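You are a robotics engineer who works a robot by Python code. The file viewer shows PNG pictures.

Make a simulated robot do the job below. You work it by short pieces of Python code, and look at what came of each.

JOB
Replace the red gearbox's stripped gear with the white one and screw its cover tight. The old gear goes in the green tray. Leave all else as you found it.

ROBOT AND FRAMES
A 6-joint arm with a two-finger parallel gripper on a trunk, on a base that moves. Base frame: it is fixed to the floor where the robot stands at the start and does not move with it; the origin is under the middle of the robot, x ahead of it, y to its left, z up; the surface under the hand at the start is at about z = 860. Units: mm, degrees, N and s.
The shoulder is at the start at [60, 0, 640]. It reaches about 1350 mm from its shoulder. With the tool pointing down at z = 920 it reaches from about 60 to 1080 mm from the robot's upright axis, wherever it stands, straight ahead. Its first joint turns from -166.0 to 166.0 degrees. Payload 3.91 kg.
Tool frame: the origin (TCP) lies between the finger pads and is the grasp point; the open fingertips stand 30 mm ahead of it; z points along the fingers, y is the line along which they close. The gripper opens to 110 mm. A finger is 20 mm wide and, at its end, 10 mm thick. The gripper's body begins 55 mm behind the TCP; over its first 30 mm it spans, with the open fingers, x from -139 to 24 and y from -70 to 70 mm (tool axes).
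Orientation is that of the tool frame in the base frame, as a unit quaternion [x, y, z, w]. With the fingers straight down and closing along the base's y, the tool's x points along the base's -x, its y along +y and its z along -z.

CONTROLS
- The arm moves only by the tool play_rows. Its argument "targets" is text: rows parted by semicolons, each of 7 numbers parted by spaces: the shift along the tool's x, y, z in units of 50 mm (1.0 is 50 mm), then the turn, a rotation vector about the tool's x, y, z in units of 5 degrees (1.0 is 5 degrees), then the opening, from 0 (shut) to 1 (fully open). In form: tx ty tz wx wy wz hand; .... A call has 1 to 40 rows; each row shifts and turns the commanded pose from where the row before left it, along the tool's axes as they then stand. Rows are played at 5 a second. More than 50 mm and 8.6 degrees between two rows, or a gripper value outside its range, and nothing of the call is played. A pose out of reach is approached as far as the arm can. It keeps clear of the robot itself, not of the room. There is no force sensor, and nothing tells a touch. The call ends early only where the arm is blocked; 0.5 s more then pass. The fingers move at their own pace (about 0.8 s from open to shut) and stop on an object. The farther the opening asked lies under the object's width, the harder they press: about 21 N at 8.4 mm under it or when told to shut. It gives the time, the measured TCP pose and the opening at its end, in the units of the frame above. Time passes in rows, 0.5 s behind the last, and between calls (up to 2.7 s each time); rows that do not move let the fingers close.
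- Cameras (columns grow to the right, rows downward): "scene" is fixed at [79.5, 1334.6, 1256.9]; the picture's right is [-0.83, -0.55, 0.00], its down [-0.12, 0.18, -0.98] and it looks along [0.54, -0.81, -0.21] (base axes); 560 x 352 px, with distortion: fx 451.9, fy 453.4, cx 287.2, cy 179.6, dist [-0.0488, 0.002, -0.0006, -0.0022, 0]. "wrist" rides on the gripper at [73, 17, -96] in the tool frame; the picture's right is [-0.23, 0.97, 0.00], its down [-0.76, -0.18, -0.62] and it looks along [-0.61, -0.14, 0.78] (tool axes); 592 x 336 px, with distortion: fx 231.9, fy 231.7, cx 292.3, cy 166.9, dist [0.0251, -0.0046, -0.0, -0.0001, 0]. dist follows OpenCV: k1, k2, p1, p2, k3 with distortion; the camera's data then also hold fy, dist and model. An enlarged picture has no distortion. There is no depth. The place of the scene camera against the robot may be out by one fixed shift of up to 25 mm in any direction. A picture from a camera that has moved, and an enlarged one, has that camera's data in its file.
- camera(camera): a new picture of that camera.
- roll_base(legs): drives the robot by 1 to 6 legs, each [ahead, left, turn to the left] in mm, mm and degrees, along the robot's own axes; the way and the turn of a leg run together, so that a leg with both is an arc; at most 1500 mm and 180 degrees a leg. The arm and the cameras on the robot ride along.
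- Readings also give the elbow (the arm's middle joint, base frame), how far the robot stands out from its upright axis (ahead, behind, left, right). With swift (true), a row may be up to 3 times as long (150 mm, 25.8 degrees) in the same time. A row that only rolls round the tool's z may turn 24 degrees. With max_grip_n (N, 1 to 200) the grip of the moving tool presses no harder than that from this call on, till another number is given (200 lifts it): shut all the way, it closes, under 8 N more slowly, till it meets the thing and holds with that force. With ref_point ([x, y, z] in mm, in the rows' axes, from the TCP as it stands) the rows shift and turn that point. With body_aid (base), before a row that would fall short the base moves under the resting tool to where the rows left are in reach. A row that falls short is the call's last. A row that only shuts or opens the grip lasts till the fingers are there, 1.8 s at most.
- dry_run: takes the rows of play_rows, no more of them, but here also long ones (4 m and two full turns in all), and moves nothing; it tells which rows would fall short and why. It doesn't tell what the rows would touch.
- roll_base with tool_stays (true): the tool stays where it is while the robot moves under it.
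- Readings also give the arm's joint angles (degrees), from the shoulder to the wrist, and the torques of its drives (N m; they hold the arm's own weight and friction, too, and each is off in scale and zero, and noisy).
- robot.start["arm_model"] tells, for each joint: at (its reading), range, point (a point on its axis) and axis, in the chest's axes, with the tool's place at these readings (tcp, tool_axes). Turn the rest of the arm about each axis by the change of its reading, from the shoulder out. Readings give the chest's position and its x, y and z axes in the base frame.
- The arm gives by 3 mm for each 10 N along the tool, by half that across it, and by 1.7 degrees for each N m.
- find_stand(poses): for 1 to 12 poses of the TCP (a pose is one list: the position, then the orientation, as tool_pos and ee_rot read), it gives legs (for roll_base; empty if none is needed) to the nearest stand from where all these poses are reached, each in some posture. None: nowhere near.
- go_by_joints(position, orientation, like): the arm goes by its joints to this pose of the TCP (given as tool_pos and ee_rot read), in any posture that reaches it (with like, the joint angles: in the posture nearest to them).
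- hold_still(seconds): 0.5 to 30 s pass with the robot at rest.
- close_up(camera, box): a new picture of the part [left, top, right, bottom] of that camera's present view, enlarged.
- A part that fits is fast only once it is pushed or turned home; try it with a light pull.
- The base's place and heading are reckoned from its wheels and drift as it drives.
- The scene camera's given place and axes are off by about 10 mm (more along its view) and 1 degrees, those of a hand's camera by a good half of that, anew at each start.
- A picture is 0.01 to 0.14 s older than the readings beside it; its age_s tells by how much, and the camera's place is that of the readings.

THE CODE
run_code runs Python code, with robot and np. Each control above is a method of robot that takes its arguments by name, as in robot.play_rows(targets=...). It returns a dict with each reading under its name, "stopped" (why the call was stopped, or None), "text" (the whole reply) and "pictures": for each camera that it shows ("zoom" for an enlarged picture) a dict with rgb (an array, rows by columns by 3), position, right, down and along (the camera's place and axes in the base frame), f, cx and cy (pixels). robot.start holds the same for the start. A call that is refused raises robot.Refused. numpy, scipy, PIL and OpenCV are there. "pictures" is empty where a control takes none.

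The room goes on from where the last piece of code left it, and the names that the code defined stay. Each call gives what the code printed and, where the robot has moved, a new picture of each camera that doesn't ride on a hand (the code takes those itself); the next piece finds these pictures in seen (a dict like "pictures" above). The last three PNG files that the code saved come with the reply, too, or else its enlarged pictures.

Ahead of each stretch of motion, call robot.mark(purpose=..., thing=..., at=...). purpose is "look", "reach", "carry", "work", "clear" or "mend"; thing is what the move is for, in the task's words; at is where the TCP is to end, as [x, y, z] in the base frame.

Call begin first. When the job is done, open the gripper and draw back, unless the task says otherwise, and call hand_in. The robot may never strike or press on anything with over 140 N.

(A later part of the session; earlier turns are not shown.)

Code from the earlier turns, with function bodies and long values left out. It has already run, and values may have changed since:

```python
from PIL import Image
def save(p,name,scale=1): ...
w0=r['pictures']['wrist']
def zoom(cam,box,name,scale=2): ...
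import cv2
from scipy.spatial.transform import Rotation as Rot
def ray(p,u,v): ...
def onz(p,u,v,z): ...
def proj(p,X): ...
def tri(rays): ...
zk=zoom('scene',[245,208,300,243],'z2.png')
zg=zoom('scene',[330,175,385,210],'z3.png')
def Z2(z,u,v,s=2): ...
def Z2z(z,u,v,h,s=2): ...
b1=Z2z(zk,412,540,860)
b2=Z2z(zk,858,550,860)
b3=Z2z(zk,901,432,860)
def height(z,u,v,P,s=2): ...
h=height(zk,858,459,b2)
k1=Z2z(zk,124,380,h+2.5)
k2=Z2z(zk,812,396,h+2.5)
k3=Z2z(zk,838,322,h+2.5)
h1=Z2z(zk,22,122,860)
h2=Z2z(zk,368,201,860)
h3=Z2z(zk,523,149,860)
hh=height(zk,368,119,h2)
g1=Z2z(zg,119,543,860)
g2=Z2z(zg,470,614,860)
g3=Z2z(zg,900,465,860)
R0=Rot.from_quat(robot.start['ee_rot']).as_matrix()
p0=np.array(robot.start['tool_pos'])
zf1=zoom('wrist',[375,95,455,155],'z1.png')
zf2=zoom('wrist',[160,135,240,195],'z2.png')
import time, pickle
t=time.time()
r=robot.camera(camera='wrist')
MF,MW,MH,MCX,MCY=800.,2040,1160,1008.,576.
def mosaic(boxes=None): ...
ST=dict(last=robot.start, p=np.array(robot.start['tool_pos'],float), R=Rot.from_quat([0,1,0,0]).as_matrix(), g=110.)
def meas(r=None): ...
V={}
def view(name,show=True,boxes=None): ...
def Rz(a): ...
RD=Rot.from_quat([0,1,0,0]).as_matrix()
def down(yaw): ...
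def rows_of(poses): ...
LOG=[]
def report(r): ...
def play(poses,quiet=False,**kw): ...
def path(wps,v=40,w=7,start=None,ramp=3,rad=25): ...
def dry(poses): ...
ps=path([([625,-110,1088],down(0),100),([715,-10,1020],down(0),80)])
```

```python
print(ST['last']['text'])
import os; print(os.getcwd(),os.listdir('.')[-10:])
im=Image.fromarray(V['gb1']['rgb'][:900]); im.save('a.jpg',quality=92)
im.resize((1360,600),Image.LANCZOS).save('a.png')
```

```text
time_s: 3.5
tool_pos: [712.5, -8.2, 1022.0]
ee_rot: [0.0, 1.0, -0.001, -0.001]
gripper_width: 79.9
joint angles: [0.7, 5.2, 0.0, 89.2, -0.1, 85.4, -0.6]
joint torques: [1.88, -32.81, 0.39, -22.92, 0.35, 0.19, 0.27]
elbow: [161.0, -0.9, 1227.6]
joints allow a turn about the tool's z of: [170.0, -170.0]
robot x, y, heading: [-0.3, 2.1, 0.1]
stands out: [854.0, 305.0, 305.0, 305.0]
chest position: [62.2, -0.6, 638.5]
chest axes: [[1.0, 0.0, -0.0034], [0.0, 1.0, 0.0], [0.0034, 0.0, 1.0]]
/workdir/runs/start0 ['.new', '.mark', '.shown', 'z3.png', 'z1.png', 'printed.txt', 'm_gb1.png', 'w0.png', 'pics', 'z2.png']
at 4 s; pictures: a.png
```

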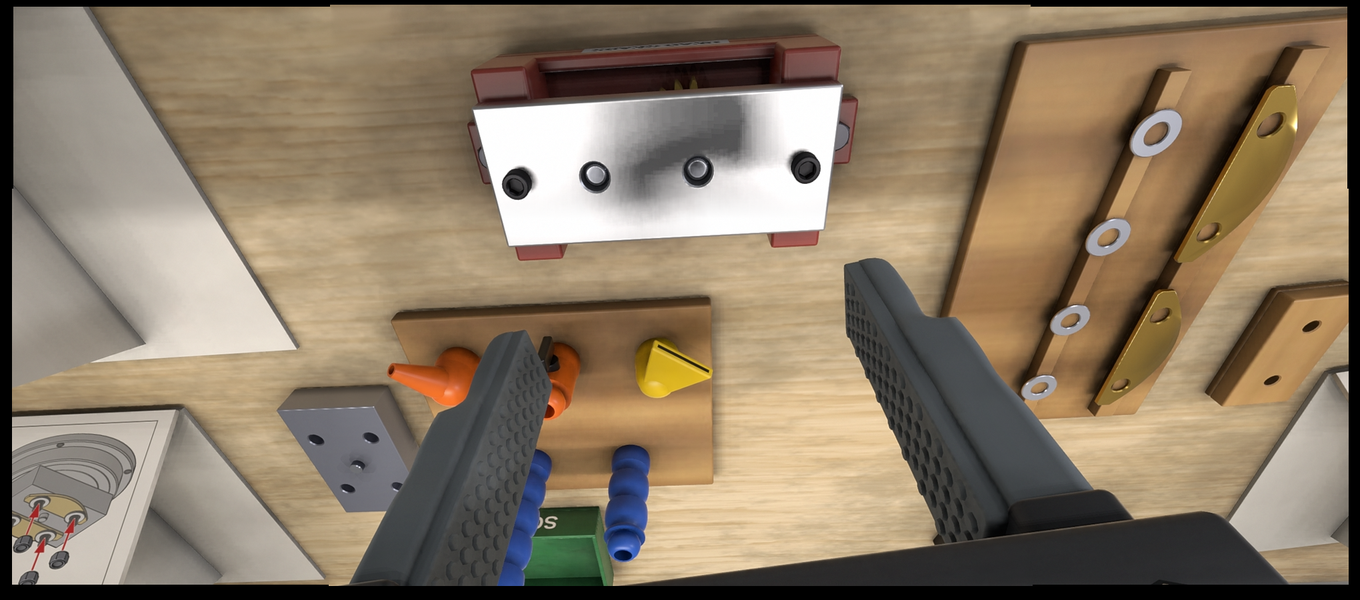

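```python
def m2w(u,v): return (u-MCX)/MF*231.9+292.3,(v-MCY)/MF*231.7+166.9
def wz(u,v,half=45):
    """zoom round wrist px u,v"""
    hh=half*336/592
    u=np.clip(u,half,592-half); v=np.clip(v,hh,336-hh)
    z=robot.close_up(camera='wrist',box=[int(u-half),int(v-hh),int(u+half),int(v+hh)])['pictures']['zoom']
    z['tp'],z['tR']=meas(); z['cp'],z['cR']=ST['p'].copy(),ST['R'].copy()
    return z
def projN(p,X):
    X=np.array(X,float)-np.array(p['position']); c=np.stack([X@p['right'],X@p['down'],X@p['along']],-1)
    return np.stack([p['f']*c[...,0]/c[...,2]+p['cx'],p['f']*c[...,1]/c[...,2]+p['cy']],-1)
def ortho(p,c,half,n=600,gam=1.0):
    """top view: up = +x, left = +y"""
    t=(np.arange(n)-(n-1)/2)*2*half/n
    X=np.zeros((n,n,3)); X[...,0]=c[0]-t[:,None]; X[...,1]=c[1]-t[None,:]; X[...,2]=c[2]
    uv=projN(p,X).astype(np.float32)
    im=cv2.remap(p['rgb'],uv[...,0],uv[...,1],cv2.INTER_CUBIC)
    return (255*(im/255.)**gam).astype(np.uint8)
m=V['gb1']
A0=onz(m,774,280,911); B0=onz(m,1210,255,911); print(A0,B0,np.linalg.norm(A0-B0))
zA=wz(*m2w(774,280)); zB=wz(*m2w(1210,255))
V['gb1_A']=zA;V['gb1_B']=zB
Image.fromarray(np.hstack([ortho(zA,A0,8,gam=0.5),ortho(zB,B0,8,gam=0.5)])).save('a.png')
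pickle.dump(V,open('V.pkl','wb'))
s1=robot.close_up(camera='scene',box=[295,85,435,190])['pictures']['zoom']; save(s1,'z1.png',2)
```

```text
[692.43 -64.43 911.  ] [711.23  43.19 911.  ] 109.24872655792403
at 4 s; pictures: a.png, z1.png
```

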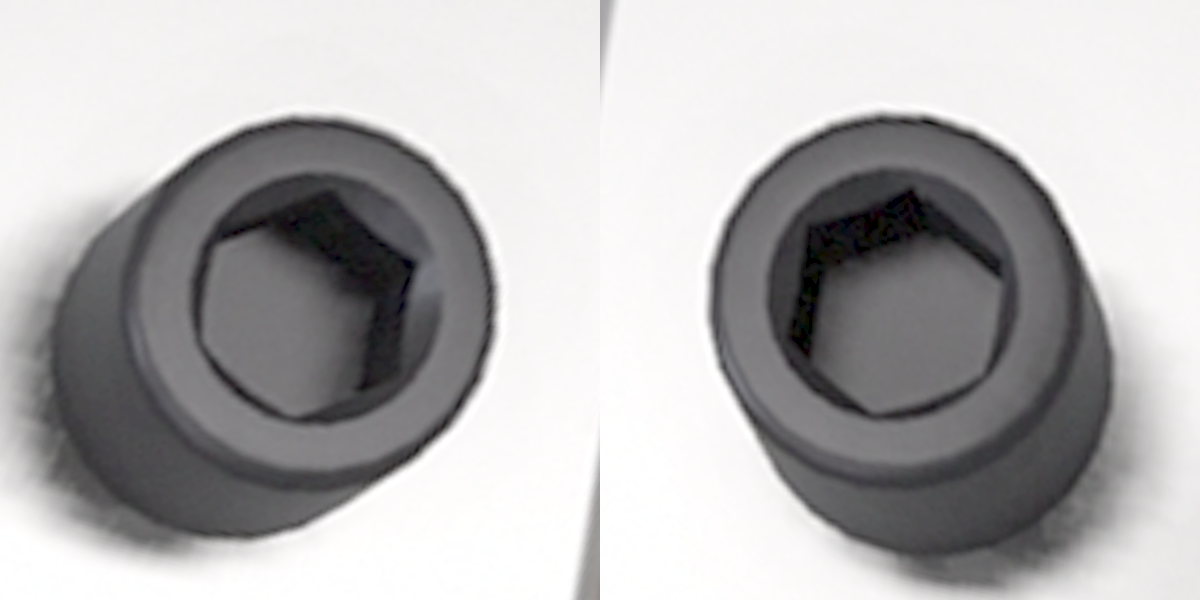

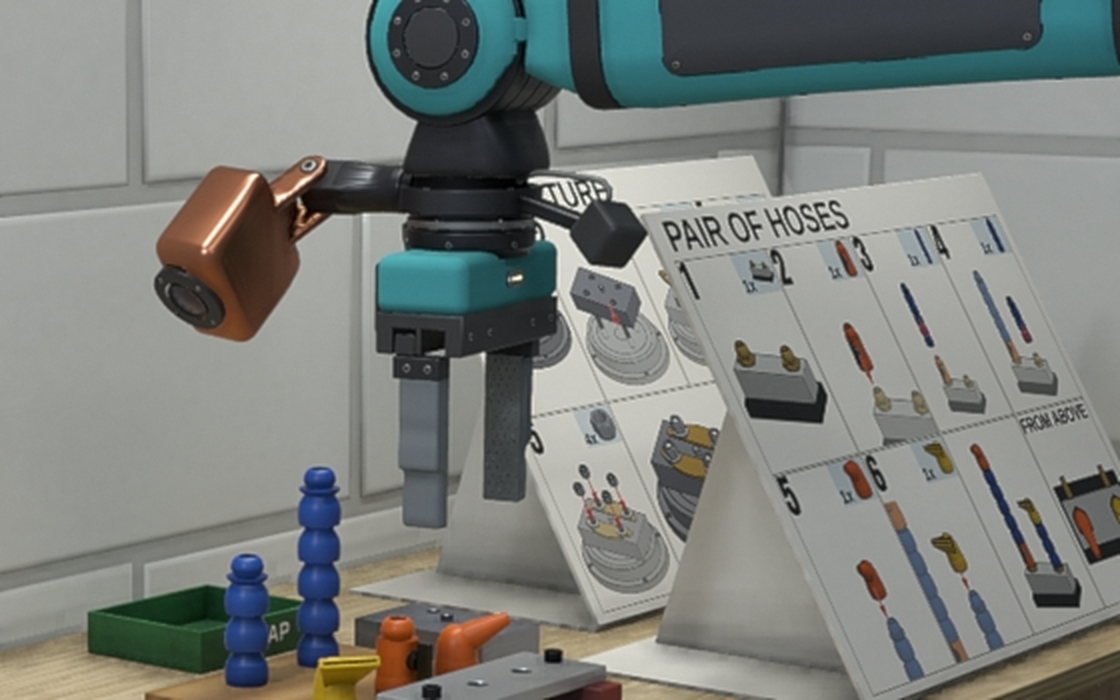

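```python
V['start_f1']=zf1;V['start_f2']=zf2
V['gb1_f1']=wz(*m2w(1275,450)); V['gb1_f2']=wz(*m2w(800,540))
def keyR(az,tilt=30):
    a=np.array([np.cos(np.radians(az)),np.sin(np.radians(az)),0]); s=np.array([a[1],-a[0],0]); t=np.radians(tilt)
    x=-a; z=-np.cos(t)*np.array([0,0,1.])+np.sin(t)*s; return np.column_stack([x,np.cross(z,x),z])
robot.mark(purpose='reach',thing='hex key',at=[775,345,985])
ps=path([([775,345,985],keyR(20,10),30)])
dry(ps); play(ps)
def showm(m,name='a.png',crop=(0,0,2040,900),sc=2/3):
    im=Image.fromarray(m['rgb']).crop(crop); im.resize((int(im.width*sc),int(im.height*sc)),Image.LANCZOS).save(name)
m=view('k1',show=False); showm(m)
```

```text
12 every row is in reach
t 7.6 pos [774.7 346.  987.1] dev [-0.3  1.   2.1] drot [-0.4   0.18 -0.02] grip 30.2 stop None
   q [-28.6, 19.8, 0.0, 74.0, -10.1, 87.8, 9.1] tau [0.92, -46.85, 0.4, -22.43, 0.12, 0.12, 0.17]
at 8 s; pictures: scene, a.png
```

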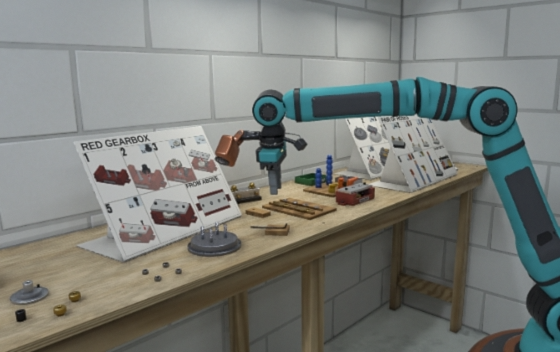

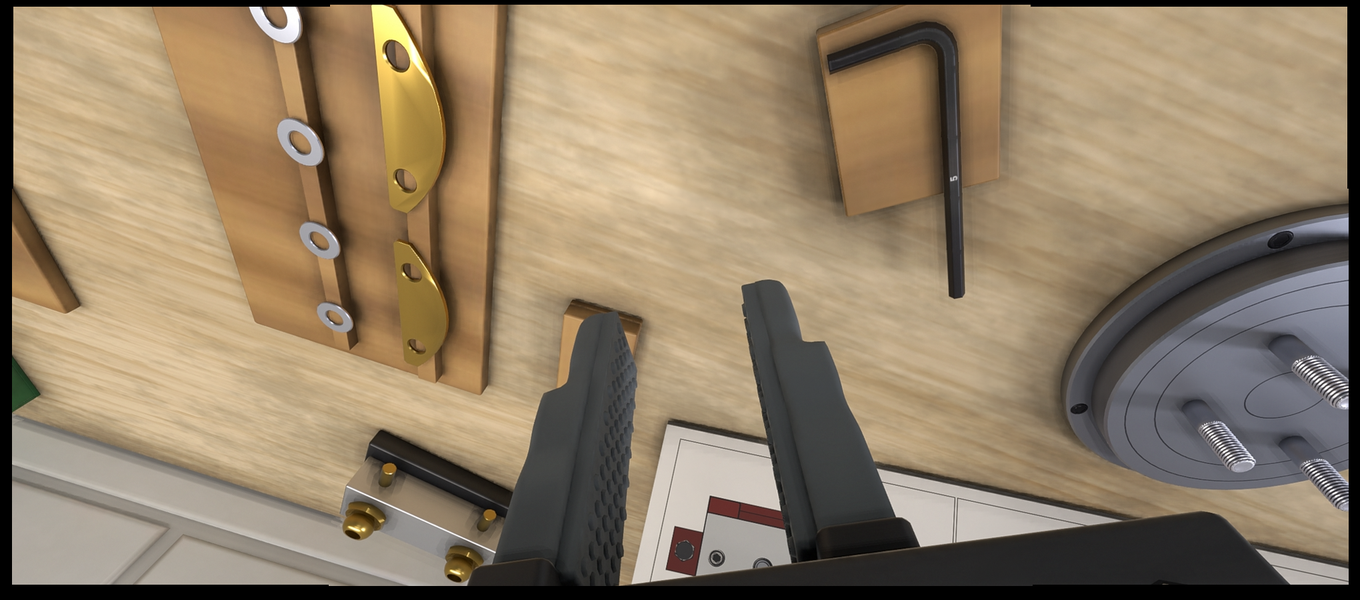

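```python
V['k1_f1']=wz(*m2w(1130,470)); V['k1_f2']=wz(*m2w(920,510))
V['k1_k1']=wz(*m2w(1350,120)); V['k1_k2']=wz(*m2w(1430,350))
def grid(names,cols=2):
    ims=[np.array(Image.fromarray(V[n]['rgb'])) for n in names]
    out=np.zeros((340*((len(ims)+cols-1)//cols),600*cols,3),np.uint8)
    for i,im in enumerate(ims):
        im=(255*(im/255.)**0.7).astype(np.uint8)
        out[340*(i//cols):340*(i//cols)+im.shape[0],600*(i%cols):600*(i%cols)+im.shape[1]]=im
    return out
Image.fromarray(grid(['start_f2','start_f1','gb1_f2','gb1_f1','k1_f2','k1_f1'])).save('a.png')
Image.fromarray(grid(['k1_k1','k1_k2'])).save('b.png')
for n in ['start','gb1','k1']:
    m=V[n]; C=np.column_stack([m['right'],m['down'],m['along']])
    print(n,m['tR'].T@(m['position']-m['tp']),Rot.from_matrix(m['tR'].T@C).as_rotvec(degrees=True))
```

```text
start [ 73.49  17.5  -95.15] [-27.48 -34.58  98.79]
gb1 [ 72.39  17.11 -93.29] [-27.44 -34.66  98.76]
k1 [ 74.49  17.97 -94.86] [-27.53 -34.55  98.72]
at 8 s; pictures: a.png, b.png
```

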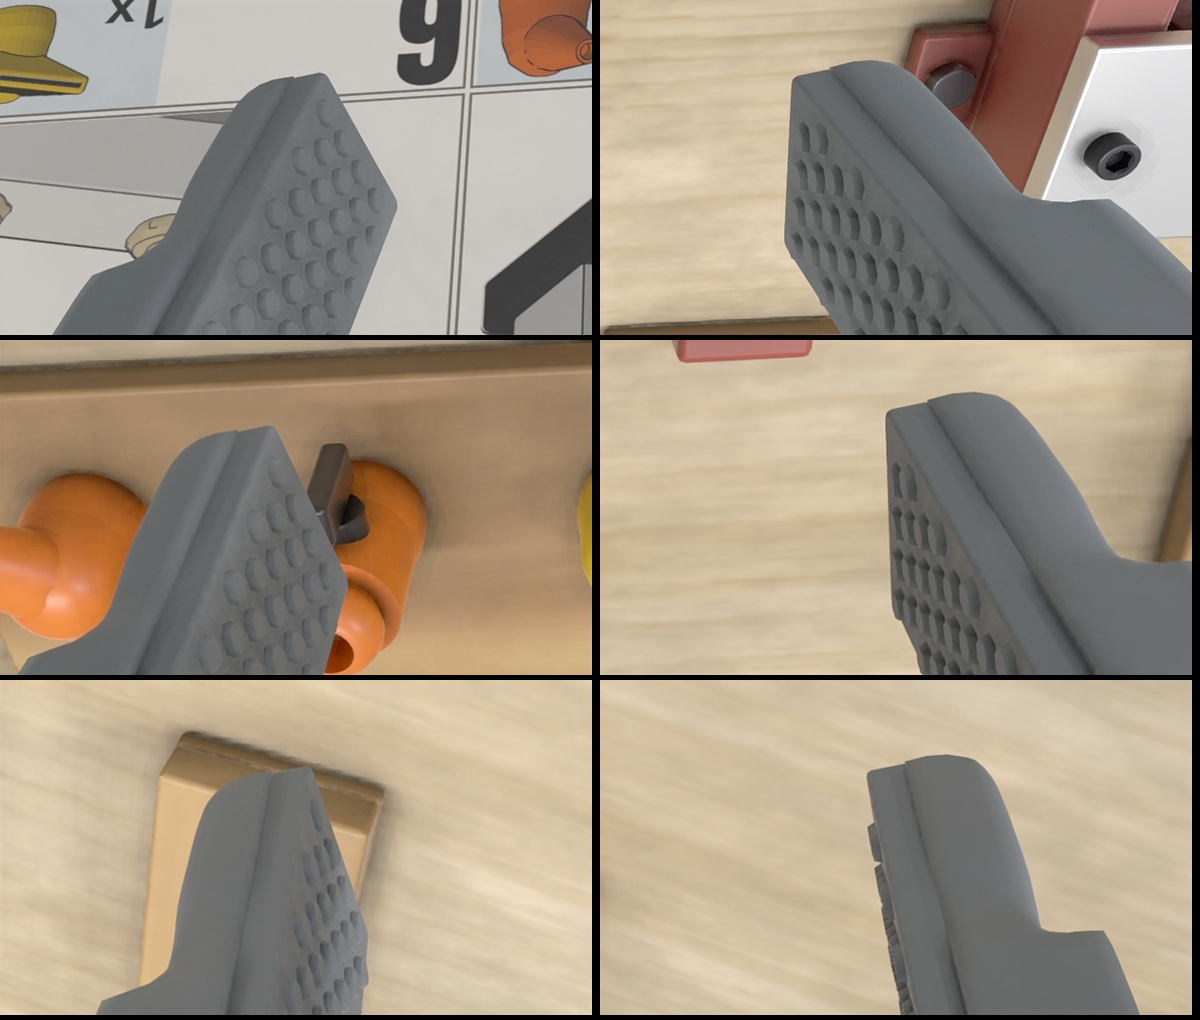

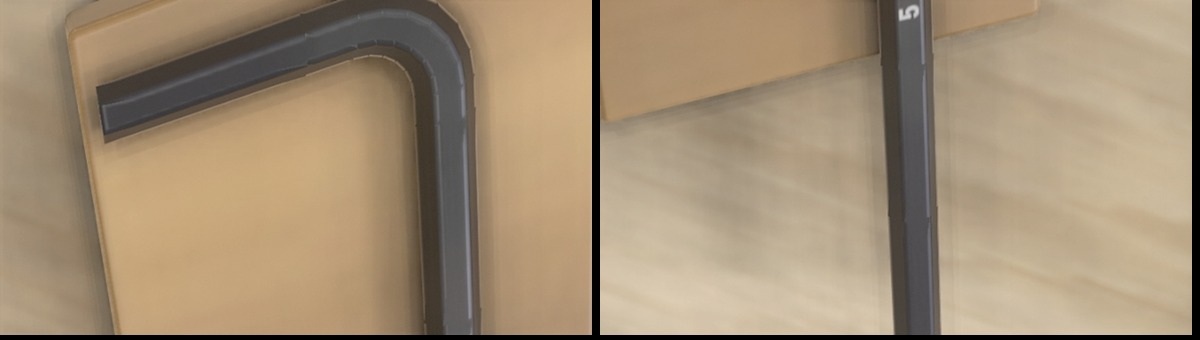

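```python
for n in ['start','gb1','k1']:
    m=V[n]; C=np.column_stack([m['right'],m['down'],m['along']])
    print(n,m['cR'].T@(m['position']-m['cp']),Rot.from_matrix(m['cR'].T@C).as_rotvec(degrees=True))
print(robot.start['pictures'].keys())
print(ST['last']['text'])
from scipy.optimize import least_squares
# finger corners: (view, u, v, x, side, width)
FC=[('start_f2',324,71,10,-1,110),('start_f2',398,205,-10,-1,110),('start_f1',192,76,10,1,110),('start_f1',184,244,-10,1,110),
('gb1_f2',274,85,10,-1,80),('gb1_f2',347,234,-10,-1,80),('gb1_f1',285,70,10,1,80),('gb1_f1',292,266,-10,1,80),
('k1_f2',311,86,10,-1,30),('k1_f2',367,252,-10,-1,30),('k1_f1',266,91,10,1,30)]
C0=Rot.from_rotvec([-27.48,-34.6,98.76],degrees=True).as_matrix(); c0=np.array([73.4,17.4,-95.5])
def fres(x,wr=1):
    C=C0@Rot.from_rotvec(x[3:6],degrees=True).as_matrix(); c=c0+x[:3]; r=[]
    for n,u,v,xx,sd,w in FC:
        z=V[n]; P=np.array([np.sign(xx)*x[6],sd*(w/2+x[7]),30]); q=C.T@(P-c)
        r+=[z['f']*q[0]/q[2]+z['cx']-u,z['f']*q[1]/q[2]+z['cy']-v]
    return np.array(r+list(x[3:6]*wr))
s=least_squares(fres,[0,0,0,0,0,0,10,0]); print(s.x,c0+s.x[:3],s.fun)
```

```text
start [ 73.3  17.5 -95.3] [-27.38 -34.5   98.81]
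gb1 [ 74.7  19.1 -95.4] [-27.25 -34.67  98.73]
k1 [ 73.93  19.12 -97.4 ] [-27.05 -34.59  98.62]
dict_keys(['scene', 'wrist'])
time_s: 7.6
tool_pos: [774.7, 346.0, 987.1]
ee_rot: [-0.173, 0.981, -0.089, 0.013]
gripper_width: 30.2
joint angles: [-28.6, 19.8, 0.0, 74.0, -10.1, 87.8, 9.1]
joint torques: [0.92, -46.85, 0.4, -22.43, 0.12, 0.12, 0.17]
elbow: [271.6, 116.1, 1181.1]
joints allow a turn about the tool's z of: [160.0, -180.0]
robot x, y, heading: [-0.3, 2.1, 0.1]
stands out: [892.0, 305.0, 487.0, 305.0]
chest position: [62.6, 1.8, 639.4]
chest axes: [[1.0, 0.0, -0.0042], [0.0, 1.0, -0.0017], [0.0042, 0.0017, 1.0]]
[ 1.51 -3.04  7.25  0.04 -0.22 -0.27  9.69  0.95] [ 74.91  14.36 -88.25] [ 0.89 -1.15  0.64 -2.76 -0.32  2.11 -0.19  0.83 -1.6  -1.76  0.17  6.18  1.05  1.32  0.52 -5.43 -0.65 -1.33  0.88  0.97 -1.12  0.9   0.04 -0.22 -0.27]
at 8 s; pictures: none, as the robot has not moved
```

```python
HE=dict(c=c0+s.x[:3],C=C0@Rot.from_rotvec(s.x[3:6],degrees=True).as_matrix())
def prior_pose(m):
    C=np.column_stack([m['right'],m['down'],m['along']]); U,_,Vt=np.linalg.svd(C); C=U@Vt
    R1=C@C0.T; p1=np.array(m['position'])-R1@c0
    R=Rot.from_matrix([R1,m['tR']]).mean(weights=[2,1]).as_matrix()
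    return (p1+m['tp'])/2,R
def setcam(m,p,R):
    m['P'],m['Rt']=p,R
    C=R@HE['C']; return dict(m,position=p+R@HE['c'],right=C[:,0],down=C[:,1],along=C[:,2])
EST={}
def cam(n,base=None):
    """calibrated camera of a view or of a zoom taken at that view"""
    base=base or n.split('_')[0]
    if base not in EST: EST[base]=prior_pose(V[base])
    return setcam(V[n],*EST[base])
def handmask(m):
    g=m['g']; mk=np.full((MH,MW),255,np.uint8)
    t=dict(position=HE['c'],right=HE['C'][:,0],down=HE['C'][:,1],along=HE['C'][:,2],f=MF,cx=MCX,cy=MCY)
    for sd in(-1,1):
        P=np.array([[x,sd*(g/2+y),z] for x in(-12,13) for y in(-2,17) for z in(-50,32)])
        cv2.fillConvexPoly(mk,cv2.convexHull(projN(t,P).astype(np.int32)),0)
    cv2.fillConvexPoly(mk,np.array([[0,980],[1400,780],[1500,720],[1850,740],[2040,900],[2040,1160],[0,1160]]),0)
    mk[m['rgb'].max(2)==0]=0; mk[860:]=0
    return cv2.erode(mk,np.ones((9,9),np.uint8))
RES=0.3
def ortho_box(c,box,z,res=RES):
    x0,x1,y0,y1=box; xs=np.arange(x1,x0,-res); ys=np.arange(y1,y0,-res)
    X=np.zeros((len(xs),len(ys),3),np.float32); X[...,0]=xs[:,None]; X[...,1]=ys[None,:]; X[...,2]=z
    d=(X-c['position'])@c['along']; uv=projN(c,X).astype(np.float32); uv[d<20]=-10
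    g=cv2.cvtColor(c['rgb'],cv2.COLOR_RGB2GRAY).astype(np.float32)
    im=cv2.remap(g,uv[...,0],uv[...,1],cv2.INTER_LINEAR); mk=cv2.remap(c['mask'],uv[...,0],uv[...,1],cv2.INTER_NEAREST)
    mk[np.linalg.norm(X-c['position'],axis=2)>2.3*(c['position'][2]-z)]=0
    l=np.log(im+10); hp=cv2.GaussianBlur(l,(0,0),1.2)-cv2.GaussianBlur(l,(0,0),8)
    return hp,mk,X
def match(n1,n2,zs=(860,),S=24,W=24,step=30,thr=0.8):
    a,b=cam(n1),cam(n2)
    for n,c in((n1,a),(n2,b)):
        if 'mask' not in V[n]: V[n]['mask']=handmask(V[n])
        c['mask']=V[n]['mask']
    out=[]
    lo=np.maximum(a['position'],b['position'])-380; hi=np.minimum(a['position'],b['position'])+380
    box=(max(lo[0],450),min(hi[0],1100),lo[1],hi[1])
    if box[1]-box[0]<40 or box[3]-box[2]<40: return out
    for z in zs:
        A,ma,X=ortho_box(a,box,z); B,mb,_=ortho_box(b,box,z)
        ok=cv2.erode(np.minimum(ma,mb),np.ones((2*W+25,2*W+25),np.uint8))
        for i in range(W+S,A.shape[0]-W-S-1,step):
            for j in range(W+S,A.shape[1]-W-S-1,step):
                if not ok[i,j]: continue
                T=A[i-W:i+W+1,j-W:j+W+1]
                if T.std()>0.035: continue
                r=cv2.matchTemplate(B[i-W-S:i+W+S+1,j-W-S:j+W+S+1],T,cv2.TM_CCOEFF_NORMED)
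                k,l=np.unravel_index(r.argmax(),r.shape)
                if r[k,l]<thr or min(k,l)<1 or max(k,l)>2*S-1: continue
                g=np.array([r[k+1,l]-r[k-1,l],r[k,l+1]-r[k,l-1]])/2
                hxy=(r[k+1,l+1]+r[k-1,l-1]-r[k+1,l-1]-r[k-1,l+1])/4
                H=-np.array([[r[k+1,l]+r[k-1,l]-2*r[k,l],hxy],[hxy,r[k,l+1]+r[k,l-1]-2*r[k,l]]])
                if np.linalg.eigvalsh(H)[0]<0.002: continue
                d=np.linalg.solve(H,g)
                if abs(d).max()>1: continue
                Xa=X[i,j].astype(float); Xb=Xa-RES*np.array([k-S+d[0],l-S+d[1],0])
                out.append((projN(a,Xa),projN(b,Xb),Xa,Xb,r[k,l]))
    return out
MT={}
t=time.time()
for a,b in[('start','gb1'),('gb1','k1')]:
    MT[a,b]=match(a,b,S=36,thr=0.7); d=np.array([x[3]-x[2] for x in MT[a,b]]); print(a,b,len(d),time.time()-t)
    if len(d): print(np.percentile(d,[10,25,50,75,90],axis=0))
import matplotlib
print(matplotlib.__version__)
```

```text
start gb1 102 5.668756723403931
[[0.01 1.06 0.  ]
 [0.1  1.22 0.  ]
 [0.24 1.41 0.  ]
 [0.35 1.54 0.  ]
 [0.46 1.67 0.  ]]
gb1 k1 126 11.275429487228394
[[ 3.54 -4.81  0.  ]
 [ 4.11 -4.39  0.  ]
 [ 4.98 -3.89  0.  ]
 [ 5.77 -3.16  0.  ]
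 [ 6.15 -2.53  0.  ]]
Traceback (most recent call last):
  File "code14", line 69, in <module>
    import matplotlib
ModuleNotFoundError: No module named 'matplotlib'
at 8 s; pictures: none, as the robot has not moved
```

```python
PTS={}  # name -> list of (view,u,v)
TB=dict(x=np.zeros(3))
def BA(names=None,verbose=True,sp=0.8,sr=0.12):
    names=names or sorted({n for k,v in MT.items() if len(v) for n in k})
    pri={n:prior_pose(V[n]) for n in names}
    pairs=[(a,b,np.array([x[0] for x in v]),np.array([x[1] for x in v])) for (a,b),v in MT.items() if len(v) and a in names and b in names]
    def unpack(x):
        c=c0+x[:3]; C=C0@Rot.from_rotvec(x[3:6],degrees=True).as_matrix(); po={}
        for i,n in enumerate(names):
            d=x[12+6*i:18+6*i]; po[n]=(pri[n][0]+d[:3],Rot.from_rotvec(d[3:],degrees=True).as_matrix()@pri[n][1])
        return c,C,po
    def hit(po,c,C,uv,x):
        p,R=po; o=p+R@c; d=np.column_stack([(uv[:,0]-MCX)/MF,(uv[:,1]-MCY)/MF,np.ones(len(uv))])@(R@C).T
        n=np.array([-x[7]*1e-3,-x[8]*1e-3,1]); t=((np.array([700,0,860+x[6]])-o)@n)/(d@n); return o+d*t[:,None]
    def res(x,split=False):
        c,C,po=unpack(x); r=[x[:3]/6,x[3:6]/0.6,[x[6]/10,x[7]/2,x[8]/2,(x[9]-9.7)/0.3,(x[10]-0.5)/0.5,x[11]/1.0]]
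        d=x[12:].reshape(-1,6); r+=[(d[:,:3]/sp).ravel(),(d[:,3:]/sr).ravel()]
        f=[]
        for n,u,v,xx,sd,w in FC:
            z=V[n]; P=np.array([np.sign(xx)*x[9],sd*(w/2+x[10]),30+x[11]]); q=C.T@(P-c)
            f+=[z['f']*q[0]/q[2]+z['cx']-u,z['f']*q[1]/q[2]+z['cy']-v]
        r.append(np.array(f)/3); st={}
        for a,b,ua,ub in pairs:
            e=(hit(po[a],c,C,ua,x)-hit(po[b],c,C,ub,x))[:,:2]/0.12
            nn=np.linalg.norm(e,axis=1); st[a,b]=(len(nn),round(float(np.median(nn))*0.12,3))
            e=e*(np.sqrt(np.log1p(nn**2))/np.maximum(nn,1e-9))[:,None]*min(1,np.sqrt(80/len(nn))); r.append(e.ravel())
        return st if split else np.concatenate(r)
    x0=np.zeros(12+6*len(names)); x0[:3]=HE['c']-c0; x0[3:6]=Rot.from_matrix(C0.T@HE['C']).as_rotvec(degrees=True); x0[6:9]=TB['x']; x0[9]=9.7;x0[10]=.5
    for i,n in enumerate(names):
        if n in EST: x0[12+6*i:15+6*i]=EST[n][0]-pri[n][0]; x0[15+6*i:18+6*i]=Rot.from_matrix(EST[n][1]@pri[n][1].T).as_rotvec(degrees=True)
    s=least_squares(res,x0,max_nfev=60); c,C,po=unpack(s.x); HE['c'],HE['C']=c,C; EST.update(po); TB['x']=s.x[6:9]; TB['fing']=s.x[9:12]
    sd=np.sqrt(np.diag(np.linalg.inv(s.jac.T@s.jac)))
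    if verbose:
        print('cam',c,'rot',s.x[3:6],'table',s.x[6:9],'finger',s.x[9:12],'sd',sd[:12])
        for i,n in enumerate(names[-12:] if verbose==1 else names):
            print(' ',n,'est-cmd',po[n][0]-V[n]['cp'],Rot.from_matrix(po[n][1]@V[n]['cR'].T).as_rotvec(degrees=True),'est-read',po[n][0]-pri[n][0])
        print(res(s.x,True))
BA()
for a,b in[('start','gb1'),('gb1','k1')]: MT[a,b]=match(a,b,zs=(860+TB['x'][0],),S=12,thr=0.7,step=24)
BA()
c=cam('k1'); 
Image.fromarray(ortho(c,[760,405,875.5],60,n=1000,gam=0.7)).save('a.png')
```

```text
cam [ 75.34  13.65 -88.24] rot [-0.12  0.07 -0.1 ] table [-0.07  0.33 -0.01] finger [ 9.7   0.9  -0.28] sd [0.46 0.29 1.15 0.12 0.1  0.08 1.28 1.82 1.4  0.11 0.21 0.98]
  gb1 est-cmd [-1.47  1.31  1.59] [-0.16  0.13 -0.05] est-read [ 0.53 -0.28  0.68]
  k1 est-cmd [-1.42  1.17  1.1 ] [-0.31  0.15  0.  ] est-read [-0.52  0.07 -0.62]
  start est-cmd [-0.06  0.27 -0.25] [ 0.05  0.14 -0.02] est-read [-0.    0.21 -0.06]
{('start', 'gb1'): (102, 0.066), ('gb1', 'k1'): (126, 0.101)}
cam [ 75.33  13.63 -88.26] rot [-0.11  0.08 -0.11] table [-0.05  0.29  0.01] finger [ 9.7   0.9  -0.29] sd [0.46 0.29 1.15 0.12 0.1  0.08 1.28 1.82 1.39 0.11 0.21 0.98]
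  gb1 est-cmd [-1.5   1.29  1.6 ] [-0.16  0.13 -0.05] est-read [ 0.5 -0.3  0.7]
  k1 est-cmd [-1.41  1.19  1.09] [-0.32  0.15 -0.01] est-read [-0.51  0.09 -0.63]
  start est-cmd [-0.05  0.26 -0.25] [ 0.05  0.14 -0.02] est-read [ 0.01  0.21 -0.06]
{('start', 'gb1'): (187, 0.071), ('gb1', 'k1'): (203, 0.067)}
at 8 s; pictures: a.png
```

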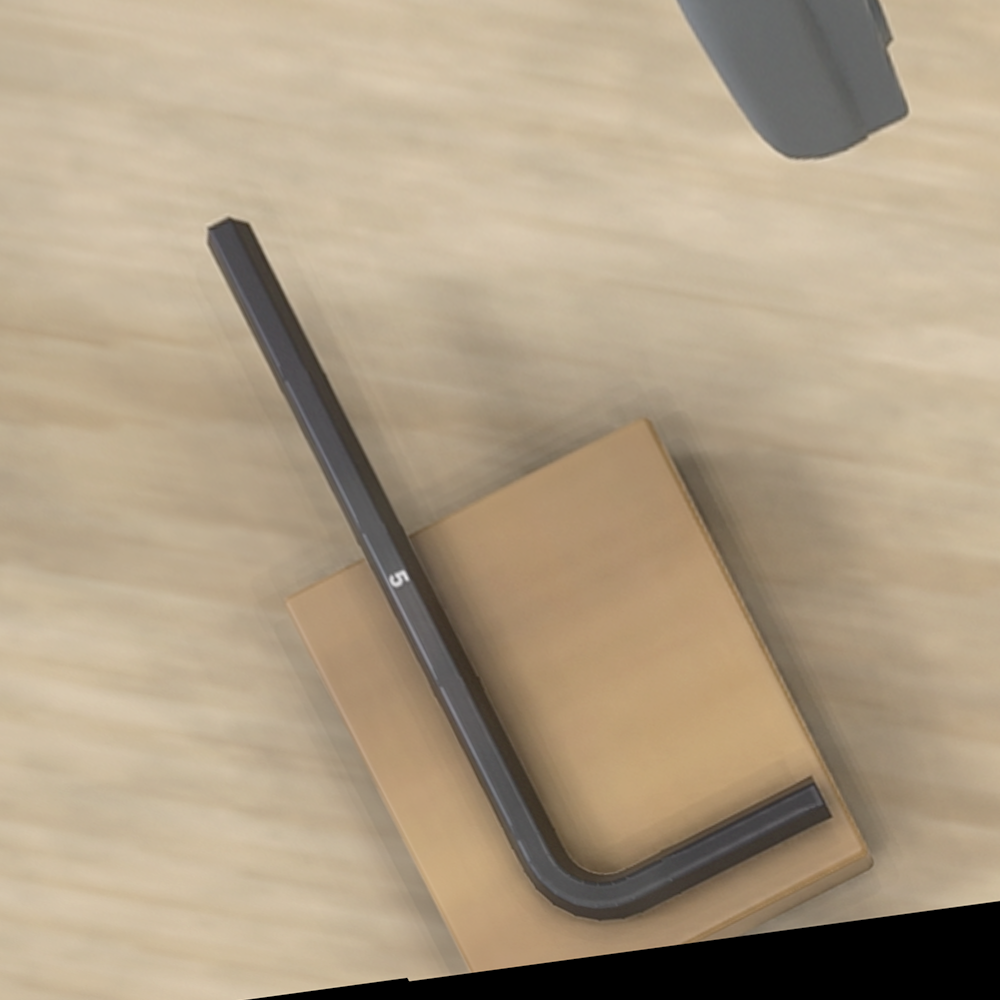

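```python
def uv(az): return np.array([np.cos(np.radians(az)),np.sin(np.radians(az)),0.])
KAZ=26.2; KC=np.array([709.3,396.5,874.7]); RK=keyR(KAZ,30)
G=KC+62.5*uv(KAZ); TG=G-24.5*RK[:,2]
OFF=np.array([-1.4,1.2,1.1])
pre=TG-40*RK[:,2]-OFF
print(G,TG,pre)
robot.mark(purpose='reach',thing='hex key',at=list(TG))
ps=path([(pre-25*RK[:,2],keyR(KAZ,27),14),(pre,RK,13)],v=30,w=6)
dry(ps); play(ps)
m=view('k2',show=False); showm(m)
MT['k1','k2']=match('k1','k2',S=20,thr=0.7,step=20); MT['gb1','k2']=match('gb1','k2',S=20,thr=0.7,step=24)
BA()
Image.fromarray(np.hstack([ortho(cam(n),[752,405,877.2],55,n=650,gam=0.7) for n in('k1','k2')])).save('b.png')
```

```text
[765.38 424.09 874.7 ] [759.97 435.09 895.92] [752.54 451.83 929.46]
8 every row is in reach
t 9.9 pos [751.1 452.6 930.8] dev [-1.44  0.77  1.34] drot [-0.08 -0.06  0.01] grip 13.5 stop None
   q [-40.3, 24.9, 0.0, 74.6, -29.1, 88.4, 17.0] tau [0.03, -51.29, 0.15, -21.87, -0.35, 0.16, 0.3]
cam [ 75.36  13.65 -88.28] rot [-0.12  0.07 -0.09] table [-0.06  0.51 -0.14] finger [ 9.7   0.9  -0.31] sd [0.45 0.25 1.1  0.11 0.09 0.08 1.09 1.71 1.21 0.11 0.2  0.95]
  gb1 est-cmd [-1.41  1.31  1.58] [-0.17  0.13 -0.05] est-read [ 0.58 -0.28  0.67]
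  k1 est-cmd [-1.27  1.17  1.04] [-0.33  0.15  0.  ] est-read [-0.37  0.07 -0.68]
  k2 est-cmd [-2.14  0.15  1.22] [-0.09 -0.01 -0.02] est-read [-0.2  -0.03  0.05]
  start est-cmd [-0.07  0.29 -0.23] [ 0.03  0.14 -0.02] est-read [-0.01  0.24 -0.04]
{('start', 'gb1'): (187, 0.072), ('gb1', 'k1'): (203, 0.065), ('k1', 'k2'): (346, 0.067), ('gb1', 'k2'): (20, 0.097)}
at 10 s; pictures: scene, a.png, b.png
```

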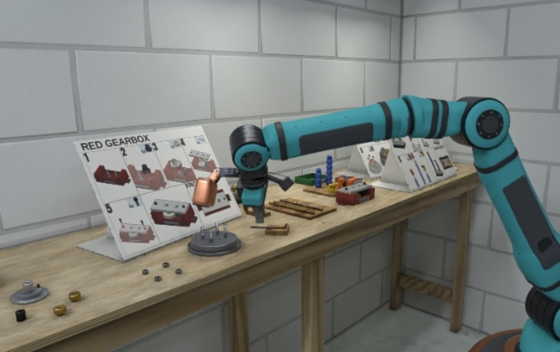

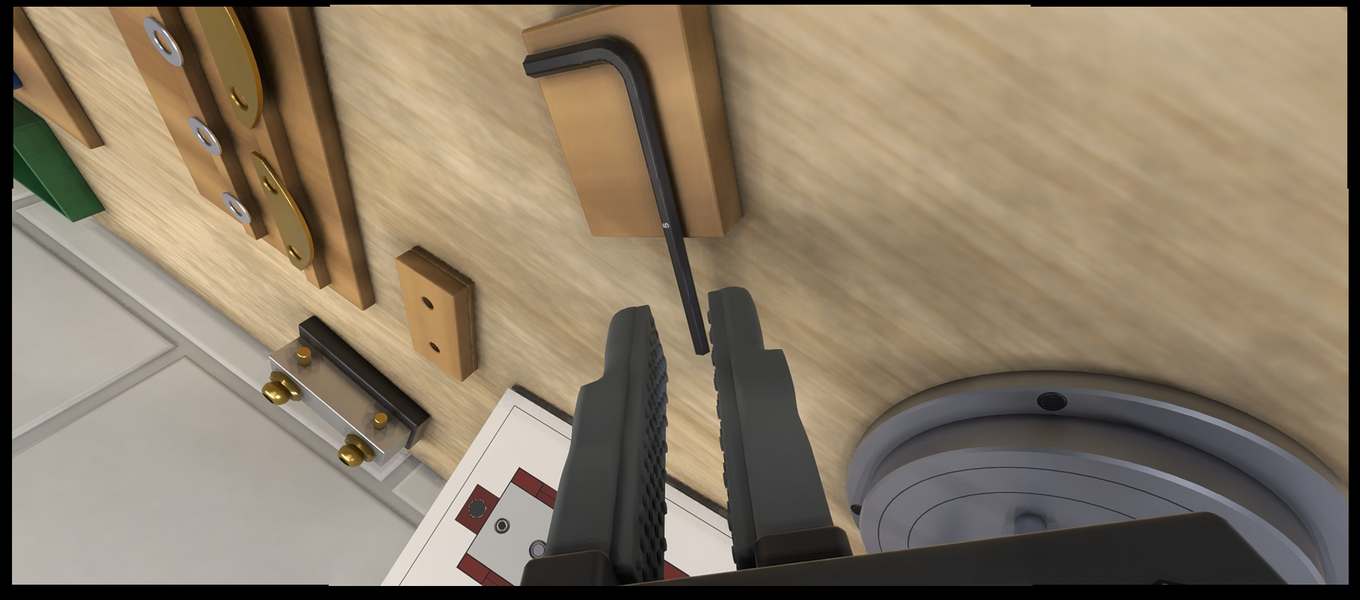

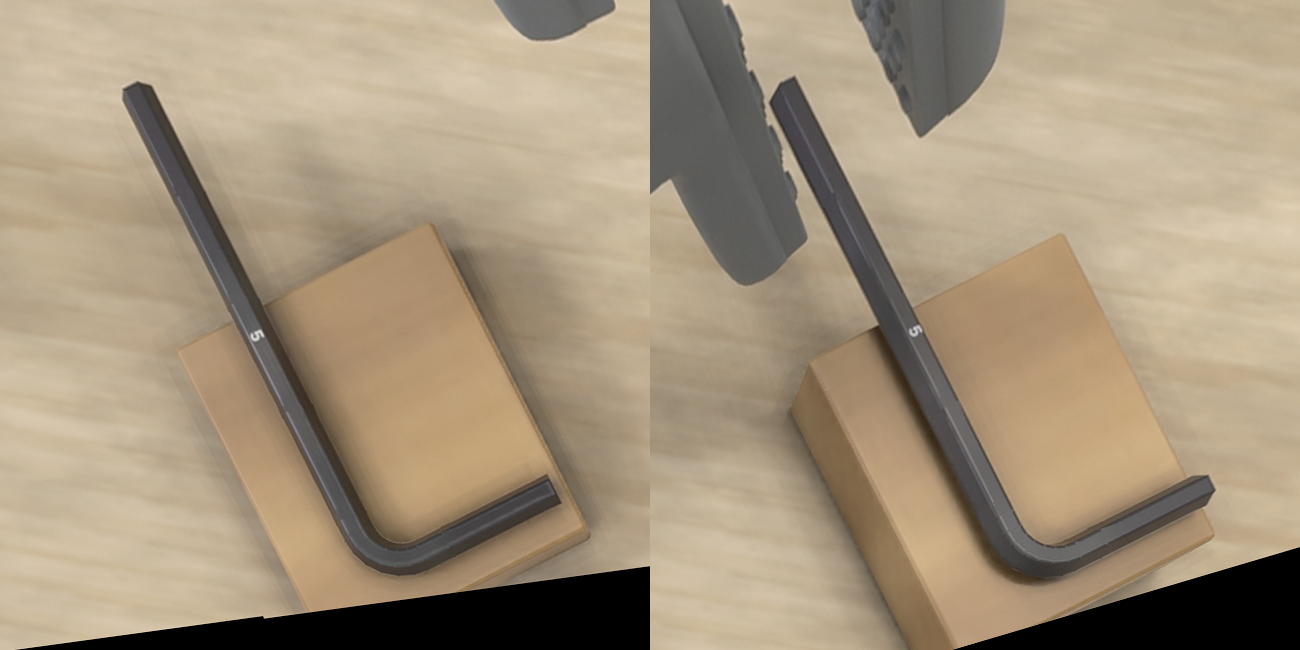

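```python
def oray(n,c,half,N,u,v):
    X=np.array([c[0]-(v-(N-1)/2)*2*half/N,c[1]-(u-(N-1)/2)*2*half/N,c[2]]); o=cam(n)['position']; d=X-o; return o,d/np.linalg.norm(d)
cc=[752,405,877.2]
for nm,a,b in[('five',(256,336),(265,331)),('blk1',(432,224),(411,234)),('blk2',(179,351),(160,364)),('blk3',(584,528),(564,535))]:
    print(nm,tri([oray('k1',cc,55,650,*a),oray('k2',cc,55,650,*b)]))
def keymodel(LL=93.,LS=33.,rb=8.5,af=5.):
    # key frame: origin at the corner of the two axes; X along long arm, Y along short arm
    cl=[(np.array([LL,0,0.]),np.array([0,-1,0.]))]
    for t in np.linspace(0,np.pi/2,7):
        n=np.array([-np.sin(t),-np.cos(t),0]); cl.append((np.array([rb,rb,0])+rb*n,n))
    cl.append((np.array([0,LS,0.]),np.array([-1,0,0.])))
    r=af/np.sqrt(3)
    return np.array([[p+r*(np.cos(k*np.pi/3)*n+np.sin(k*np.pi/3)*np.array([0,0,1.])) for k in range(6)] for p,n in cl])
def drawkey(c,o,K,km,S=2,gam=0.6,col=(255,0,0),img=None):
    im=img if img is not None else cv2.resize((255*(c['rgb']/255.)**gam).astype(np.uint8),None,fx=S,fy=S,interpolation=cv2.INTER_CUBIC)
    q=(projN(c,km@K.T+o)+0.5)*S-0.5; q=(q*16).astype(np.int32)
    for k in range(6): cv2.polylines(im,[q[:,k].copy()],False,col,1,cv2.LINE_AA,4)
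    for i in(0,-1): cv2.polylines(im,[q[i].copy()],True,col,1,cv2.LINE_AA,4)
    return im
def keyframe(az):
    a=uv(az); s_=uv(az-90); return np.column_stack([a,s_,np.cross(a,s_)])
KC=np.array([709.3,396.5,876.5])
ims=[drawkey(cam(n),KC,keyframe(26.2),keymodel(),S=2)[y:y+1100,x:x+600] for n,x,y in(('k1',2400,0),('k2',1550,50))]
Image.fromarray(np.hstack(ims)).save('a.png')
```

```text
five (array([749.48, 415.91, 879.1 ]), [0.02, 0.02])
blk1 (array([770.76, 387.72, 873.12]), [0.16, 0.16])
blk2 (array([748.72, 431.51, 872.56]), [0.11, 0.11])
blk3 (array([718.06, 361.35, 873.54]), [0.05, 0.05])
at 10 s; pictures: a.png
```

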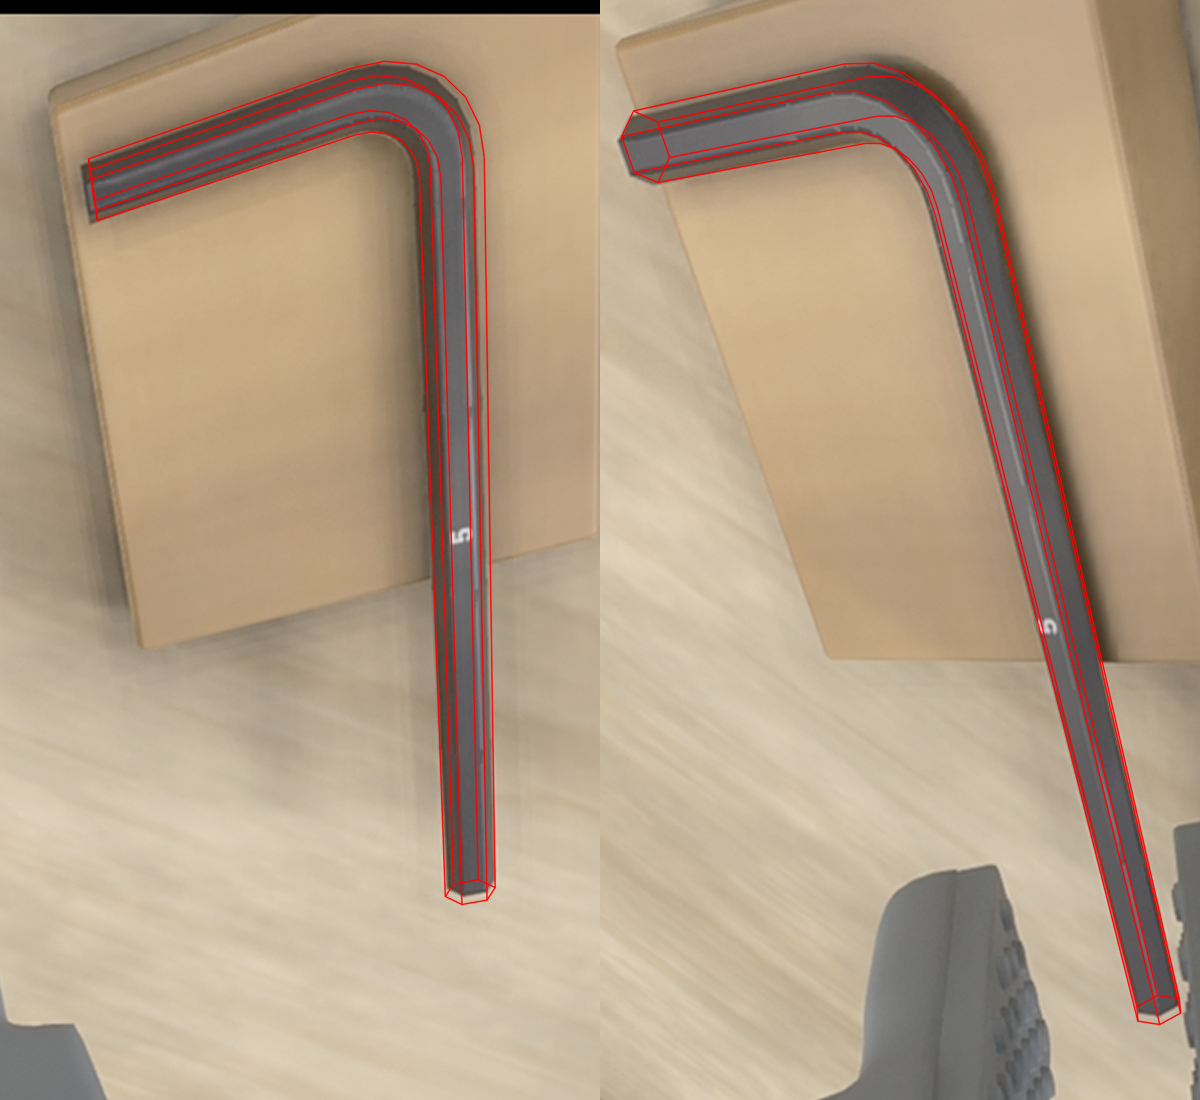

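```python
from scipy.ndimage import map_coordinates
def sil_samples(c,o,K,km,xmax=999,ymax=999,step=2.0):
    """silhouette samples: (ring i,k),(ring j,l),fraction,outward normal"""
    P=km@K.T+o; q=projN(c,P); out=[]; n=len(km)
    for i in range(n-1):
        pts=np.vstack([q[i],q[i+1]]); h=cv2.convexHull(pts.astype(np.float32),returnPoints=False).ravel(); cen=pts.mean(0)
        for a,b in zip(h,np.roll(h,-1)):
            ra,rb_=i+a//6,i+b//6
            if ra==rb_ and ra not in(0,n-1): continue
            A=km[ra,a%6];B=km[rb_,b%6]; L=np.linalg.norm(A-B); d=pts[b]-pts[a]
            if np.linalg.norm(d)<3: continue
            nn=np.array([d[1],-d[0]])/np.linalg.norm(d)
            if nn@(pts[a]-cen)<0: nn=-nn
            m=max(1,int(L/step)) if ra!=rb_ else 3
            for f in (np.arange(m)+0.5)/m:
                X=A+(B-A)*f
                if X[0]<xmax and X[1]<ymax: out.append((ra,a%6,rb_,b%6,f,nn,2.0 if ra==rb_ else 1.0))
    return out
def edge_find(g,p,nn,R):
    t=np.arange(-R,R+.01,0.25); tt=np.array([-nn[1],nn[0]])
    pr=np.mean([map_coordinates(g,[p[1]+t*nn[1]+k*tt[1],p[0]+t*nn[0]+k*tt[0]],order=1,mode='nearest') for k in(-1,0,1)],0)
    d=np.convolve(np.gradient(pr),np.ones(5)/5,'same'); i=d.argmax()
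    if i<3 or i>len(t)-4 or d[i]<1.5: return None
    w=np.clip(d[max(0,i-6):i+7]-0.5*d[i],0,None); return p+nn*(w@t[max(0,i-6):i+7])/w.sum()
KD=dict(LL=92.5,LS=33.3,rb=8.5,af=5.)
def fitkey(cams,o,K,dims=False,Rs=(10,6,4,3),xmax=999,ymax=999,prior=None,verbose=True):
    d0=np.array([KD[k] for k in('LL','LS','rb','af')])
    gs=[cv2.cvtColor(c['rgb'],cv2.COLOR_RGB2GRAY).astype(float) for c in cams]
    for R in Rs:
        km=keymodel(*d0); obs=[]
        for c,g in zip(cams,gs):
            L=[]
            for ra,a,rb_,b,f,nn,w in sil_samples(c,o,K,km,xmax,ymax):
                p=projN(c,(km[ra,a]*(1-f)+km[rb_,b]*f)@K.T+o)
                if not(R<p[0]<g.shape[1]-R and R<p[1]<g.shape[0]-R): continue
                e=edge_find(g,p,nn,R)
                if e is not None: L.append((ra,a,rb_,b,f,*nn,*e,w))
            obs.append(np.array(L))
        def res(x):
            km=keymodel(*(d0+x[6:10])) if dims else keymodel(*d0); K2=K@Rot.from_rotvec(x[3:6],degrees=True).as_matrix(); r=[]
            for c,L in zip(cams,obs):
                if not len(L): continue
                I=L[:,:4].astype(int); f=L[:,4:5]; X=(km[I[:,0],I[:,1]]*(1-f)+km[I[:,2],I[:,3]]*f)@K2.T+o+x[:3]
                r.append(((projN(c,X)-L[:,7:9])*L[:,5:7]).sum(1)*L[:,9])
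            if prior: r.append(prior(o+x[:3],K2))
            return np.concatenate(r)
        s=least_squares(res,np.zeros(10 if dims else 6),loss='soft_l1',f_scale=0.5)
        o=o+s.x[:3]; K=K@Rot.from_rotvec(s.x[3:6],degrees=True).as_matrix()
        if dims: d0=d0+s.x[6:10]
    if verbose: print('n',len(s.fun),'med',np.median(abs(s.fun)).round(2),'sd',np.sqrt(np.diag(np.linalg.pinv(s.jac.T@s.jac)))*0.5)
    return o,K,d0
o,K,d0=fitkey([cam('k1'),cam('k2')],KC,keyframe(26.2),dims=True)
print(o,K,d0,np.degrees(np.arctan2(K[1,0],K[0,0])))
KD.update(zip(('LL','LS','rb','af'),d0))
ims=[drawkey(cam(n),o,K,keymodel(**KD),S=2)[y:y+1100,x:x+600] for n,x,y in(('k1',2400,0),('k2',1550,50))]
Image.fromarray(np.hstack(ims)).save('a.png')
```

```text
n 251 med 0.15 sd [0.01 0.02 0.04 0.1  0.04 0.02 0.03 0.03 0.08 0.01]
[709.6  395.76 876.61] [[ 0.89  0.45 -0.  ]
 [ 0.45 -0.89  0.01]
 [-0.   -0.01 -1.  ]] [92.02 33.05  7.94  4.76] 26.77368517159449
at 10 s; pictures: a.png
```

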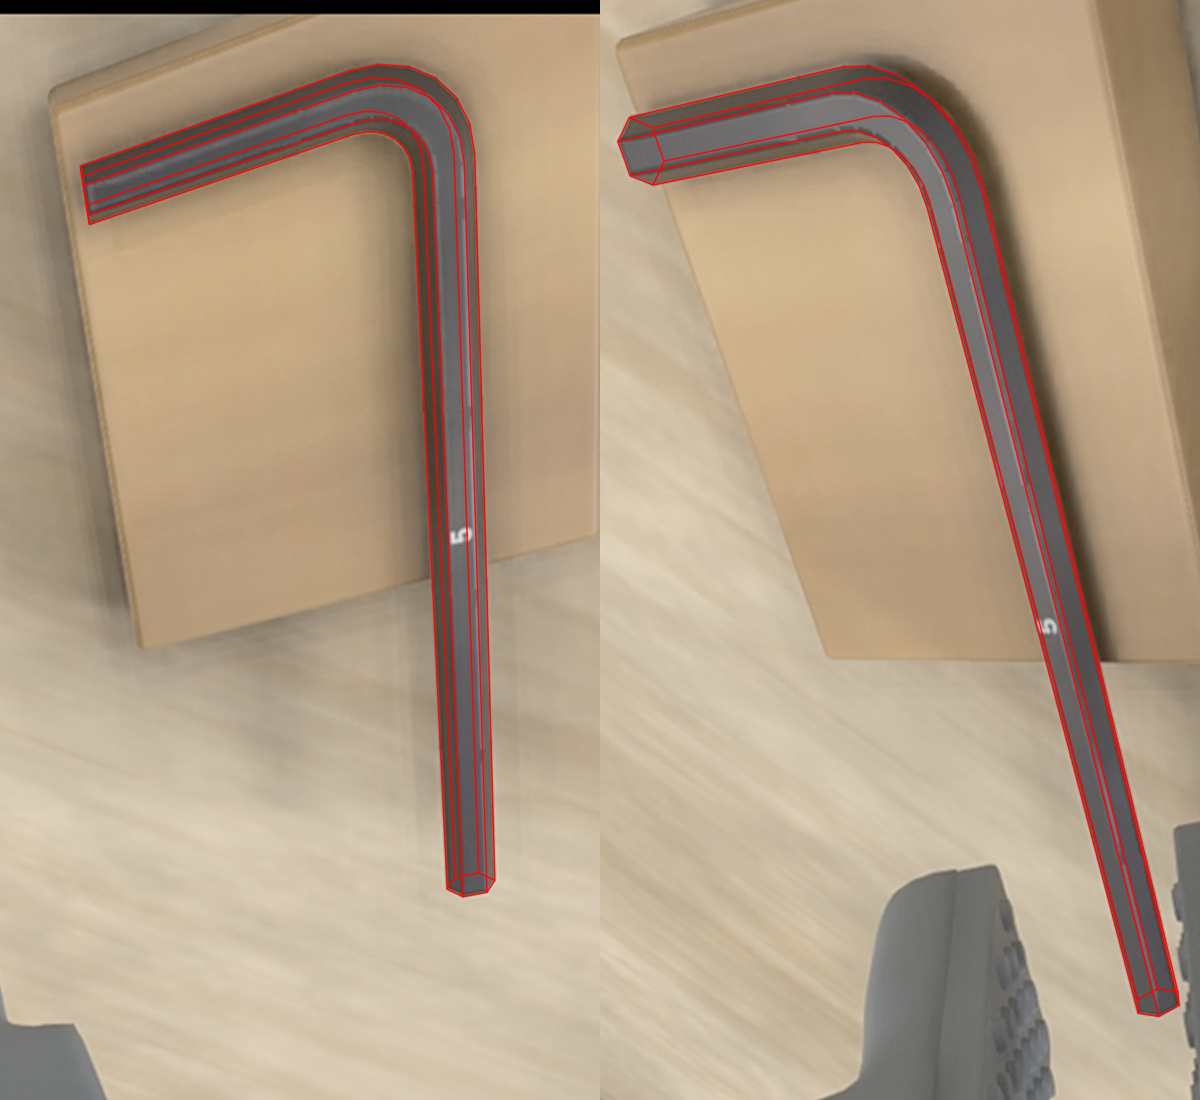

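```python
KHOME=(np.array([709.6,395.76,876.55]),26.8)
KAZ=26.8; RK=keyR(KAZ,30); G=KHOME[0]+63.5*uv(KAZ); TG=G-22.2*RK[:,2]
OFF=EST['k2'][0]-V['k2']['cp']
robot.mark(purpose='reach',thing='hex key',at=list(TG))
ps=path([(TG-OFF-12*RK[:,2],RK,12),(TG-OFF,RK,11)],v=12,w=4,ramp=2)
ps+= [(TG-OFF,RK,0)]*2
play(ps)
KGRASP=(TG-OFF,RK)
m=view('k3',show=False); showm(m)
MT['k2','k3']=match('k2','k3',S=16,thr=0.7,step=20); MT['k1','k3']=match('k1','k3',S=16,thr=0.7,step=20)
BA()
o,K,_=fitkey([cam('k3')],KHOME[0],keyframe(KAZ),xmax=50)
print(o,K); p,R=EST['k3']; print('in tool',R.T@(o-p),R.T@K)
Image.fromarray(drawkey(cam('k3'),o,K,keymodel(**KD),S=1)[:700,600:1400]).save('b.png')
```

```text
t 12.0 pos [761.3 436.8 895. ] dev [-2.12  2.65  0.45] drot [-0.14 -0.06 -0.08] grip 4.2 stop None
   q [-38.9, 25.0, 0.0, 78.1, -29.6, 84.5, 17.2] tau [-0.25, -50.18, 0.18, -20.46, -0.07, 0.22, 0.37]
cam [ 75.32  13.62 -88.16] rot [-0.11  0.08 -0.08] table [-0.27  0.39 -0.08] finger [ 9.7  0.9 -0.2] sd [0.44 0.24 1.08 0.11 0.08 0.07 1.04 1.65 1.13 0.11 0.2  0.94]
  gb1 est-cmd [-1.41  1.38  1.57] [-0.18  0.13 -0.04] est-read [ 0.58 -0.22  0.66]
  k1 est-cmd [-1.33  1.34  1.05] [-0.33  0.14  0.01] est-read [-0.43  0.24 -0.67]
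  k2 est-cmd [-2.27  0.39  1.22] [-0.09 -0.01 -0.01] est-read [-0.33  0.22  0.04]
  k3 est-cmd [-1.81  0.84  0.85] [-0.26  0.01 -0.11] est-read [ 0.16 -0.46  0.01]
  start est-cmd [-0.05  0.27 -0.22] [ 0.02  0.14 -0.01] est-read [ 0.01  0.22 -0.04]
{('start', 'gb1'): (187, 0.072), ('gb1', 'k1'): (203, 0.063), ('k1', 'k2'): (346, 0.069), ('gb1', 'k2'): (20, 0.096), ('k2', 'k3'): (315, 0.067), ('k1', 'k3'): (239, 0.068)}
n 61 med 0.1 sd [0.21 0.31 0.45 0.26 0.11 0.07]
[709.23 395.67 875.71] [[ 0.89  0.45  0.  ]
 [ 0.45 -0.89 -0.01]
 [-0.    0.   -1.  ]]
in tool [64.42 -0.04 22.97] [[-1.    0.    0.  ]
 [-0.   -0.87  0.5 ]
 [ 0.    0.5   0.87]]
at 12 s; pictures: scene, a.png, b.png
```

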